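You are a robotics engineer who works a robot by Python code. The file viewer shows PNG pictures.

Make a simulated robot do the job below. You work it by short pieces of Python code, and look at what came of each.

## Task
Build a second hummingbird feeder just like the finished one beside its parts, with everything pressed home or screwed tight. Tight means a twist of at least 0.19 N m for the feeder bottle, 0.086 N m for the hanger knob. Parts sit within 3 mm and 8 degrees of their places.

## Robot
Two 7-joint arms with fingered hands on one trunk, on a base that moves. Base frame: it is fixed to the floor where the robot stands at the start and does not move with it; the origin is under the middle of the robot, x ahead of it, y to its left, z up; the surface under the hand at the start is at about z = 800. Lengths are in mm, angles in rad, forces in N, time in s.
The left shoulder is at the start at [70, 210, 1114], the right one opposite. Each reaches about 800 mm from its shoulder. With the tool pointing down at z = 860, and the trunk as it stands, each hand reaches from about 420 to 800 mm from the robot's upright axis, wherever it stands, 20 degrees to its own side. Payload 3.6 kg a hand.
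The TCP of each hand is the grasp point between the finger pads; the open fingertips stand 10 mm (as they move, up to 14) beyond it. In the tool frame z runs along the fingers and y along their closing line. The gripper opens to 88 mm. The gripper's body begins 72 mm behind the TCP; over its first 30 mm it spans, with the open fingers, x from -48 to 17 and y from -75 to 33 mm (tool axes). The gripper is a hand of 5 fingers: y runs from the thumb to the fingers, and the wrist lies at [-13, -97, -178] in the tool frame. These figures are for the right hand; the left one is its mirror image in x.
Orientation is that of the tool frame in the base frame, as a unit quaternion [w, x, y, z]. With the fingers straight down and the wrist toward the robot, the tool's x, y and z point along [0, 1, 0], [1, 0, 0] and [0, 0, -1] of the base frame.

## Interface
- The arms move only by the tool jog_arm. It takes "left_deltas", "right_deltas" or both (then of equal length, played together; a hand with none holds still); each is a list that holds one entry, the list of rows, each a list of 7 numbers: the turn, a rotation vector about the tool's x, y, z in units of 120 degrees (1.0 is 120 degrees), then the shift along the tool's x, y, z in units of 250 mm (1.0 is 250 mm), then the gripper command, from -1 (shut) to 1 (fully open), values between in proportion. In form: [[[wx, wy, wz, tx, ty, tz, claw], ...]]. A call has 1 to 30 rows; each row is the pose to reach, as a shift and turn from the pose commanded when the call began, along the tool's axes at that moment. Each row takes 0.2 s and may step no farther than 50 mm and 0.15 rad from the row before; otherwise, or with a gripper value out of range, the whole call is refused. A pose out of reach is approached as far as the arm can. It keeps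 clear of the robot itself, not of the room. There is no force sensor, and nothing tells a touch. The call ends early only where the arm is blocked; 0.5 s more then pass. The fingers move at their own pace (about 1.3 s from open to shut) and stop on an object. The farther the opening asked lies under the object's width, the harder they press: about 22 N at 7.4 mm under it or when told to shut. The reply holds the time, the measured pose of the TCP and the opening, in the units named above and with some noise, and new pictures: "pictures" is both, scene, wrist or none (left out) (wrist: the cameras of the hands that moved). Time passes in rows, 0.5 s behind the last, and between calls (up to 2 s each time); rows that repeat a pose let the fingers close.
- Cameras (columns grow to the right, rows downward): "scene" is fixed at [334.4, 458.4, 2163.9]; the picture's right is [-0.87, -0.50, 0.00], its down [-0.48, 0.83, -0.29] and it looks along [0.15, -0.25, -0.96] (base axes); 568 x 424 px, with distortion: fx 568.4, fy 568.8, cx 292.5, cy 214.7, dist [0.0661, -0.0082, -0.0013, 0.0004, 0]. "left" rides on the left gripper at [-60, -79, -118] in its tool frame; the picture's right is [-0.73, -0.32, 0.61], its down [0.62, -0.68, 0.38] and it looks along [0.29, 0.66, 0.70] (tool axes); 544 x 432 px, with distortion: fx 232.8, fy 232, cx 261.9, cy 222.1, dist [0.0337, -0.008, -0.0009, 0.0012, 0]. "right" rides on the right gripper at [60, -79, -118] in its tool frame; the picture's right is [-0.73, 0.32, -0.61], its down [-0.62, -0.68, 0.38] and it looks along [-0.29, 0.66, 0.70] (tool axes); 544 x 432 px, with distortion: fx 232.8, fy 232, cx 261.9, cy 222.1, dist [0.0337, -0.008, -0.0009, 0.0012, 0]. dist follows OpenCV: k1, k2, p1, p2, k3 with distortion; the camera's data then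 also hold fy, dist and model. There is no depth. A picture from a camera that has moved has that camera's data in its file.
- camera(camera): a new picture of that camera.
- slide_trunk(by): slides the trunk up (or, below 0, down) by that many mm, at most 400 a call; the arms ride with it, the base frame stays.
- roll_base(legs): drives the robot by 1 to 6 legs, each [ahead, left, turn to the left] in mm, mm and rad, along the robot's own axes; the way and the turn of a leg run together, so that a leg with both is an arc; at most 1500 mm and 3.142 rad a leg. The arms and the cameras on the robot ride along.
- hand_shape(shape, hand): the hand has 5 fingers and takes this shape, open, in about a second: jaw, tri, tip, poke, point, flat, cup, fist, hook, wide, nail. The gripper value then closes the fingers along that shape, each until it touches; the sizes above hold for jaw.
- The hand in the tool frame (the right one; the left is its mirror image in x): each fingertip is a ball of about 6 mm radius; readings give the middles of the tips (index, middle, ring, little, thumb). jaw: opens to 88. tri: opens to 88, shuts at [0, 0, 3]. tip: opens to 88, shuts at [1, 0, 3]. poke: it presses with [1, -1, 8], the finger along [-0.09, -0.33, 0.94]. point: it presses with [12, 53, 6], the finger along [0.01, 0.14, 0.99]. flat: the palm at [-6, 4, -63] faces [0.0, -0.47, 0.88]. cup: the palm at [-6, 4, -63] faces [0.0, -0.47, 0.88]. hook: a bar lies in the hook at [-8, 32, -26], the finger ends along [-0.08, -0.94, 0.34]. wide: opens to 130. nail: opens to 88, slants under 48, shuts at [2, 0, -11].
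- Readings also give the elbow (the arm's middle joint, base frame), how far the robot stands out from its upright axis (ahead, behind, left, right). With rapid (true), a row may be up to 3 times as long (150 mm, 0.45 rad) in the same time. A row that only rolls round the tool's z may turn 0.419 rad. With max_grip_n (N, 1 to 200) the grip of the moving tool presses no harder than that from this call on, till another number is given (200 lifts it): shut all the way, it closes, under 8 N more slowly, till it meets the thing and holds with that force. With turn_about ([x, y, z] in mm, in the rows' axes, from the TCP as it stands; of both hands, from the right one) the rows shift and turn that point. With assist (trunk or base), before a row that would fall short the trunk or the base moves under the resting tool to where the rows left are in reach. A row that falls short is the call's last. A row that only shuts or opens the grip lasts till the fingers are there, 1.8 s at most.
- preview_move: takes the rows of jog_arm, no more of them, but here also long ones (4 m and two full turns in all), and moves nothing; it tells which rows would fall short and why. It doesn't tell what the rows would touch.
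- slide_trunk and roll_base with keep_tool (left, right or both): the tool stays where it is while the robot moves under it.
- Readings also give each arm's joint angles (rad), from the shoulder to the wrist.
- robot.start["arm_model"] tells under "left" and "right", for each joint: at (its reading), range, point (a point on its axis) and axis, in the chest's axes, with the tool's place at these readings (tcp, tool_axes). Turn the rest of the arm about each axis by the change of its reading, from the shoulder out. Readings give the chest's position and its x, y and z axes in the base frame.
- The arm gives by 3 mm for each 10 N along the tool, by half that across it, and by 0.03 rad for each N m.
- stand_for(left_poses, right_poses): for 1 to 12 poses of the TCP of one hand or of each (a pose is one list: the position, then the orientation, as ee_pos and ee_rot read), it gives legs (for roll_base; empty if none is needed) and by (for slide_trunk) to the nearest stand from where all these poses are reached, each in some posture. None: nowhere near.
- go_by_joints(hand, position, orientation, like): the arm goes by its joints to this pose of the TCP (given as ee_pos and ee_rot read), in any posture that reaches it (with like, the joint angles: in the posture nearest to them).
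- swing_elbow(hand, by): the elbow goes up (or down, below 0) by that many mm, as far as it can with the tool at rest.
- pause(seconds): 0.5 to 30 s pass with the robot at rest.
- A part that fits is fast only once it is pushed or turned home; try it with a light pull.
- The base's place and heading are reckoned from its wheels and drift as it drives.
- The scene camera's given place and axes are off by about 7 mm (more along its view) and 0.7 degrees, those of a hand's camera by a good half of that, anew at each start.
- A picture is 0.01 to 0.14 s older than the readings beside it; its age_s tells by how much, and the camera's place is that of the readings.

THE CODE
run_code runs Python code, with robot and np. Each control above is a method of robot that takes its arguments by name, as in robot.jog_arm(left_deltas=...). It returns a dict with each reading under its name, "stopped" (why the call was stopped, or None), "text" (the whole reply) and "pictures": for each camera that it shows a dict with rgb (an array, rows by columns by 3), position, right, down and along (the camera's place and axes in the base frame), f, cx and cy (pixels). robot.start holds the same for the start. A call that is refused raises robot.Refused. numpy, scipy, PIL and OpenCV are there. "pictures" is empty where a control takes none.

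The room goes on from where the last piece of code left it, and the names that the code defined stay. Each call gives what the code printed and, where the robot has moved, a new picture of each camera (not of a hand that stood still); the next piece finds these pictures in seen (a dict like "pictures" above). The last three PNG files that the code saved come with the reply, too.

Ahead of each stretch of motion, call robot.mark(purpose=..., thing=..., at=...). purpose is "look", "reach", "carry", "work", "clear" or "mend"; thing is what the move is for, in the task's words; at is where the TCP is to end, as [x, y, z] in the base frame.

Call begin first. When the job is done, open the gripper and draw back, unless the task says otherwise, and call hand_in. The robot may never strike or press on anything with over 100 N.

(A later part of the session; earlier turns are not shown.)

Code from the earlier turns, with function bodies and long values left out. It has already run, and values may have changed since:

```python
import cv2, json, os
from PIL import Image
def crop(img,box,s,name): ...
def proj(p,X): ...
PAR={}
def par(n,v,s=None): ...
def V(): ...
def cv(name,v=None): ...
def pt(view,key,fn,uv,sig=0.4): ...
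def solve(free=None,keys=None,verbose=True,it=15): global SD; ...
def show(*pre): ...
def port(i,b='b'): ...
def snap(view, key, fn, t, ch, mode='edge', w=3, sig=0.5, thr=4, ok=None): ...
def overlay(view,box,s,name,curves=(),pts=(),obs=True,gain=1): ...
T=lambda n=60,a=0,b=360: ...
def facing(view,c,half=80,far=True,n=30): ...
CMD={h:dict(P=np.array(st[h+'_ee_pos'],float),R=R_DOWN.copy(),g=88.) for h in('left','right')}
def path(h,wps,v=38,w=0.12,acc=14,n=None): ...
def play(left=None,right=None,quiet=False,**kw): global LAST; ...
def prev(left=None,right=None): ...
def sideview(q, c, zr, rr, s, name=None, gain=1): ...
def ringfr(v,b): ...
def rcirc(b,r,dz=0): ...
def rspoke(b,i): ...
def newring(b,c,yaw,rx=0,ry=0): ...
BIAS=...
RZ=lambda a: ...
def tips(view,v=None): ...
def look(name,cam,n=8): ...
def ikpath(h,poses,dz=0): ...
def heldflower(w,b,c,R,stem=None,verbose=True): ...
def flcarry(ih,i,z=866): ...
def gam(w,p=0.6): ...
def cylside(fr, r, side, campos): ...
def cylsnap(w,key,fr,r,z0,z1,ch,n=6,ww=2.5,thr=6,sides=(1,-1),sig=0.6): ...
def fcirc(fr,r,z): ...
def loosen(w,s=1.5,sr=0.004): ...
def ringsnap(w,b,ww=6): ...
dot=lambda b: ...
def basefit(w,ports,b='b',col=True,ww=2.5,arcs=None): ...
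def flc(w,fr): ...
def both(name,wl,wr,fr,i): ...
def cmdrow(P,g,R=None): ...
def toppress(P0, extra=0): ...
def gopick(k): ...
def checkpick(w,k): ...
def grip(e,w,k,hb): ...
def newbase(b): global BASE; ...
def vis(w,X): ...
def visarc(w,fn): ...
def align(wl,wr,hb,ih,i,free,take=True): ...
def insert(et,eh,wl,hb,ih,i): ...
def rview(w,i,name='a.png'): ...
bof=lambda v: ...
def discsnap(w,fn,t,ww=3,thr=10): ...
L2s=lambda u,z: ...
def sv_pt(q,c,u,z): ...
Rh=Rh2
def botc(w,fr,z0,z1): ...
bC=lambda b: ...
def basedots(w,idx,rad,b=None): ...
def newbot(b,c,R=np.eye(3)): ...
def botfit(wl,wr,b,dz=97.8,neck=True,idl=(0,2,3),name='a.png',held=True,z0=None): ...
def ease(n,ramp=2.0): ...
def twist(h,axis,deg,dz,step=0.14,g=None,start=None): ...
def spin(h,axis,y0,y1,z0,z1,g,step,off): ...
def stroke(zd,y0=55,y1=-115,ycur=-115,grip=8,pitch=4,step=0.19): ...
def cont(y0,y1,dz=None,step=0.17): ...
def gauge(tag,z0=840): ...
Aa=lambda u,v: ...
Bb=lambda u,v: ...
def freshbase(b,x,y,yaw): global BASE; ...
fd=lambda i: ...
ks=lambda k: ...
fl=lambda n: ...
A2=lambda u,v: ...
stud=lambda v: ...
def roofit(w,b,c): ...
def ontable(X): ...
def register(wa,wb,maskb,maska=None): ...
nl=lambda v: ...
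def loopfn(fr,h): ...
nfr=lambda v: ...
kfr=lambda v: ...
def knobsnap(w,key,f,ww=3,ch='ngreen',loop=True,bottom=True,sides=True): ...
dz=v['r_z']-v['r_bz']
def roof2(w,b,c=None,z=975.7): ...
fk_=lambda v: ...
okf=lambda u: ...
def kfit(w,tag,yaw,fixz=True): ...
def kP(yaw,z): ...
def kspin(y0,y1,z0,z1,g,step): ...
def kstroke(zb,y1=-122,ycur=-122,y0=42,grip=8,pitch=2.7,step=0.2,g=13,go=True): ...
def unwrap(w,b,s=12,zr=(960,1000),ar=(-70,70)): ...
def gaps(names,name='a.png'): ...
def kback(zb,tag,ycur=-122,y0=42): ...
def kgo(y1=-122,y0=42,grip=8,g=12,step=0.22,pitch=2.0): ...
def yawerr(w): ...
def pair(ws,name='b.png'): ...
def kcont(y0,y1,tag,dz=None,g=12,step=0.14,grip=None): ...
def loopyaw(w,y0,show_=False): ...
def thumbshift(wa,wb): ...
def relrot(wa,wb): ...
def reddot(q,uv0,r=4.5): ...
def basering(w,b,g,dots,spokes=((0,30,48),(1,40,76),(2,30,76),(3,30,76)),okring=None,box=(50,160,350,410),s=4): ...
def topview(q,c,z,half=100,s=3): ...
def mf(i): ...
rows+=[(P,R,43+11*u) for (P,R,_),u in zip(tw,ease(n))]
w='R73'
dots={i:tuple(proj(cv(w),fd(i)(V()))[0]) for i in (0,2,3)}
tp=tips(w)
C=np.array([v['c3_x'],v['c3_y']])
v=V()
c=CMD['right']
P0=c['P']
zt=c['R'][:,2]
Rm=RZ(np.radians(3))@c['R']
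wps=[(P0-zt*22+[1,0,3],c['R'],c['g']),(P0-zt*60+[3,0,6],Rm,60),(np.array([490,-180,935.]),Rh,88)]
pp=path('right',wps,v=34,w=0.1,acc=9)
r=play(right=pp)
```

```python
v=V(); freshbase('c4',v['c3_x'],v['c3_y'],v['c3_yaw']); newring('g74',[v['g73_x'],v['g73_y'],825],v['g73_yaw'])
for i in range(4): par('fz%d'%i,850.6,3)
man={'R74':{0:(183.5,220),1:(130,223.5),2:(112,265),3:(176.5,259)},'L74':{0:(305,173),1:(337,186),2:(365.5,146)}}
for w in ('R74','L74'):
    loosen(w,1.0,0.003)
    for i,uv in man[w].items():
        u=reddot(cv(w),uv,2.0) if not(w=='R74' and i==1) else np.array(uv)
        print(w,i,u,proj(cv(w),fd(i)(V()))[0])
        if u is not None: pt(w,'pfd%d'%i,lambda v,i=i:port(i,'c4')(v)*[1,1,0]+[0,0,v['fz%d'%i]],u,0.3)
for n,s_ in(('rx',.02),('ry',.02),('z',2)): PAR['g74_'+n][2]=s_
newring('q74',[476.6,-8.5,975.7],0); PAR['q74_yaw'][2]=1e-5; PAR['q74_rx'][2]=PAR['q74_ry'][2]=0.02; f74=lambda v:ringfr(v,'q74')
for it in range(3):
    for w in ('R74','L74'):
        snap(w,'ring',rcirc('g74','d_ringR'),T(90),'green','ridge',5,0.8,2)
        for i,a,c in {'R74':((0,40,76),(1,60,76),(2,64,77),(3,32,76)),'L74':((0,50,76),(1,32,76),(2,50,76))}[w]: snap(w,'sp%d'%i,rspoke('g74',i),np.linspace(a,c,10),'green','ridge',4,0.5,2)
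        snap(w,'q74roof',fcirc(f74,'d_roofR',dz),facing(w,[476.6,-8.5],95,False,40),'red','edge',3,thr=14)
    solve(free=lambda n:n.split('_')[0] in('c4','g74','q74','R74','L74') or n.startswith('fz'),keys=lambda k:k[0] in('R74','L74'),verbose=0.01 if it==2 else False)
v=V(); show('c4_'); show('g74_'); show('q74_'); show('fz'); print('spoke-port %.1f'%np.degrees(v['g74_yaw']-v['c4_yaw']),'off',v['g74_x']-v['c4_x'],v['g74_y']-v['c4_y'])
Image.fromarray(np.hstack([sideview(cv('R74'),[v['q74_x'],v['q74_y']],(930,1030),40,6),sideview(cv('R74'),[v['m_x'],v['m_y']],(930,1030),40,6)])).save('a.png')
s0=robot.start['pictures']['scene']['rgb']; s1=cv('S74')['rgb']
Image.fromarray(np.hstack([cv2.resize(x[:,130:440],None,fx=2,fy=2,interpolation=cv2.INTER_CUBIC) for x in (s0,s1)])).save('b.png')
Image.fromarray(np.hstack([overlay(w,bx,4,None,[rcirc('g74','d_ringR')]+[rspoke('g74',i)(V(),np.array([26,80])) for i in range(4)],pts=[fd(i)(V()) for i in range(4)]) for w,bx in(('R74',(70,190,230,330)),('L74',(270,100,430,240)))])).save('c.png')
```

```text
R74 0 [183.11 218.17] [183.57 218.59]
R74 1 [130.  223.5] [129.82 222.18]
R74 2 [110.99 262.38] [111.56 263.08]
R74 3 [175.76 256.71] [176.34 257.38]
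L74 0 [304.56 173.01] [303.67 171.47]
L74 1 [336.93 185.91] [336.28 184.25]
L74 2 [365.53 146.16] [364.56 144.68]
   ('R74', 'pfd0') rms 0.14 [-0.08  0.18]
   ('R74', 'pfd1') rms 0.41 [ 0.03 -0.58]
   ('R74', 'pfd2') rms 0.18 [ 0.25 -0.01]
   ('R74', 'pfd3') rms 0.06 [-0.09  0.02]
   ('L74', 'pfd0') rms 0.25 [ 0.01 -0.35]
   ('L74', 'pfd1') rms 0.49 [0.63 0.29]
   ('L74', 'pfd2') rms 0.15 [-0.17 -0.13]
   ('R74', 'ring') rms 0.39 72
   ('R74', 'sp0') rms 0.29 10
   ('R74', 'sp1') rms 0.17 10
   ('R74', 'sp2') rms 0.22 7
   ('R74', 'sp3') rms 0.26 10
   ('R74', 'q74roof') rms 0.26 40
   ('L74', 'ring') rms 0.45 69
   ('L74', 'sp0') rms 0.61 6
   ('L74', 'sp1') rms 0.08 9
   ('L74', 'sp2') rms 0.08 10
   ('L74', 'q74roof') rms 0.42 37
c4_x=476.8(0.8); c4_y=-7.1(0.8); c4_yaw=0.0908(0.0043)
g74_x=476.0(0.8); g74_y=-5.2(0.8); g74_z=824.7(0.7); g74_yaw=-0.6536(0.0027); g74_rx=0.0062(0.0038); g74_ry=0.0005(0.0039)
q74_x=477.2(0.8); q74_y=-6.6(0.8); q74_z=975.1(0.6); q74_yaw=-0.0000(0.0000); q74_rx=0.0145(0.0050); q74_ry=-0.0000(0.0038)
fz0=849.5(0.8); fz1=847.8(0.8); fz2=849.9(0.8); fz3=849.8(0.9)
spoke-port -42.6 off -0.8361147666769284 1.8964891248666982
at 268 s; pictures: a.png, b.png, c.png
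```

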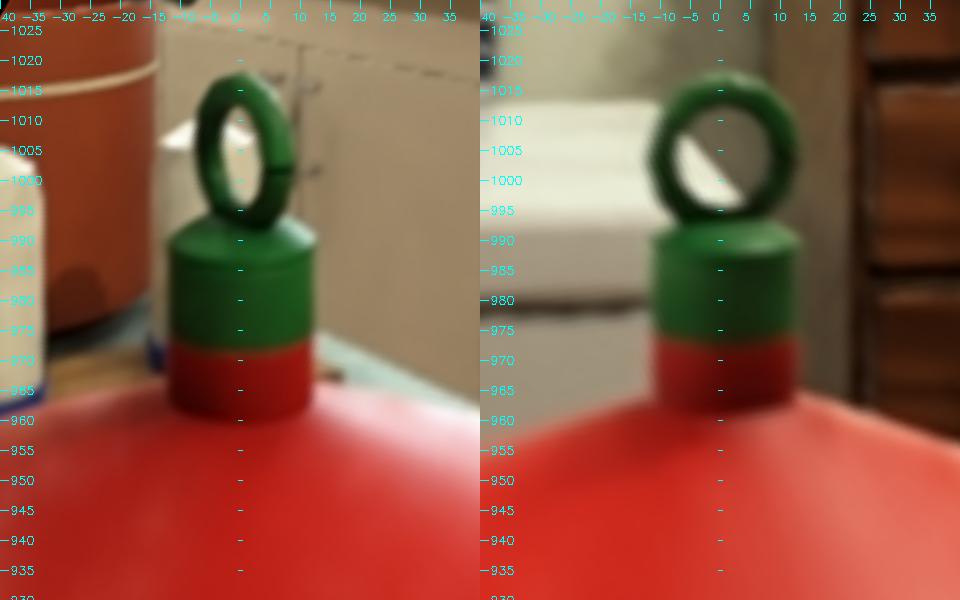

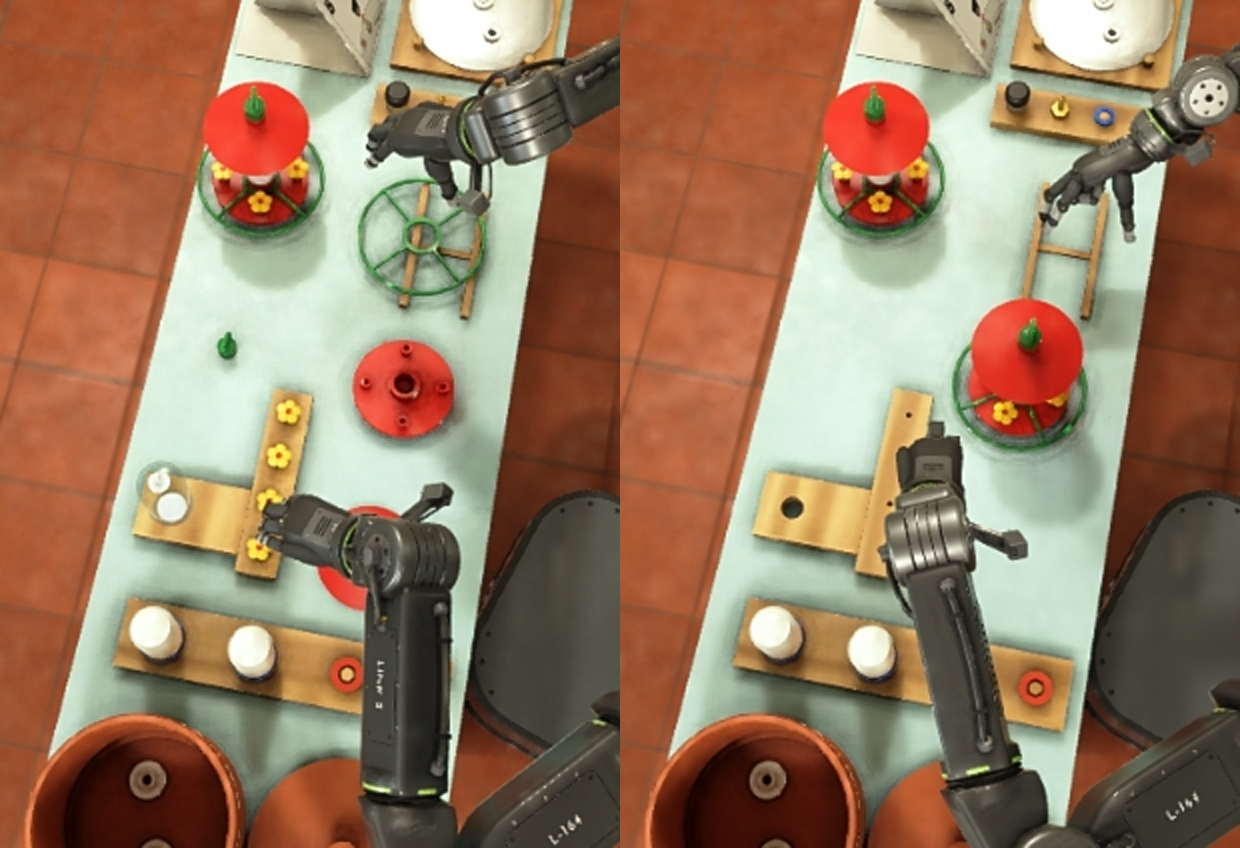

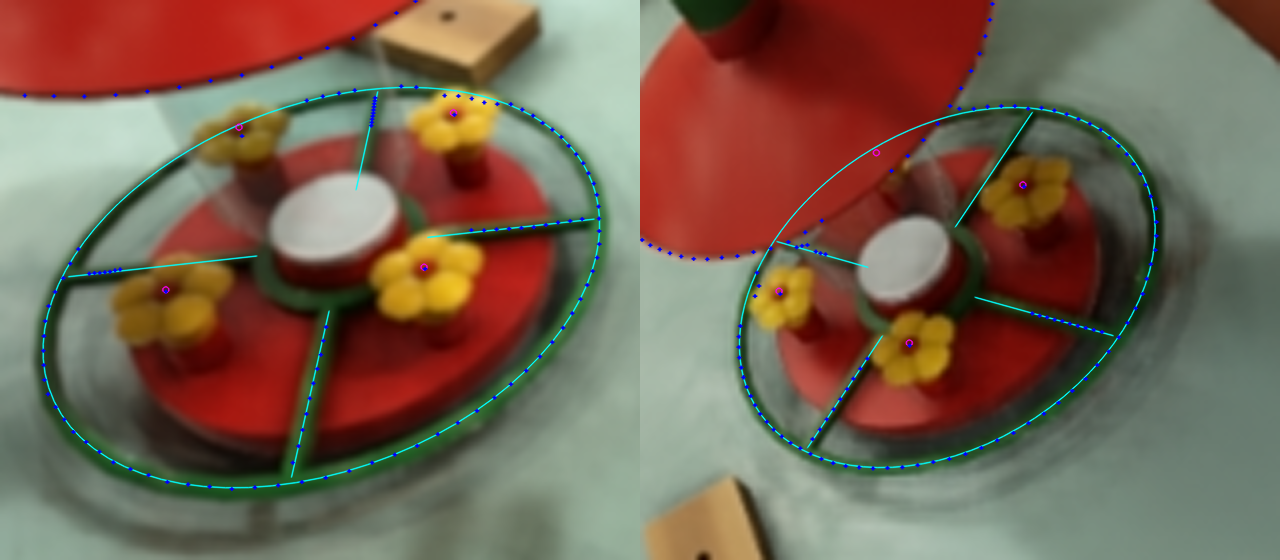

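Request:
hand_in()

```text
Handed in.
```

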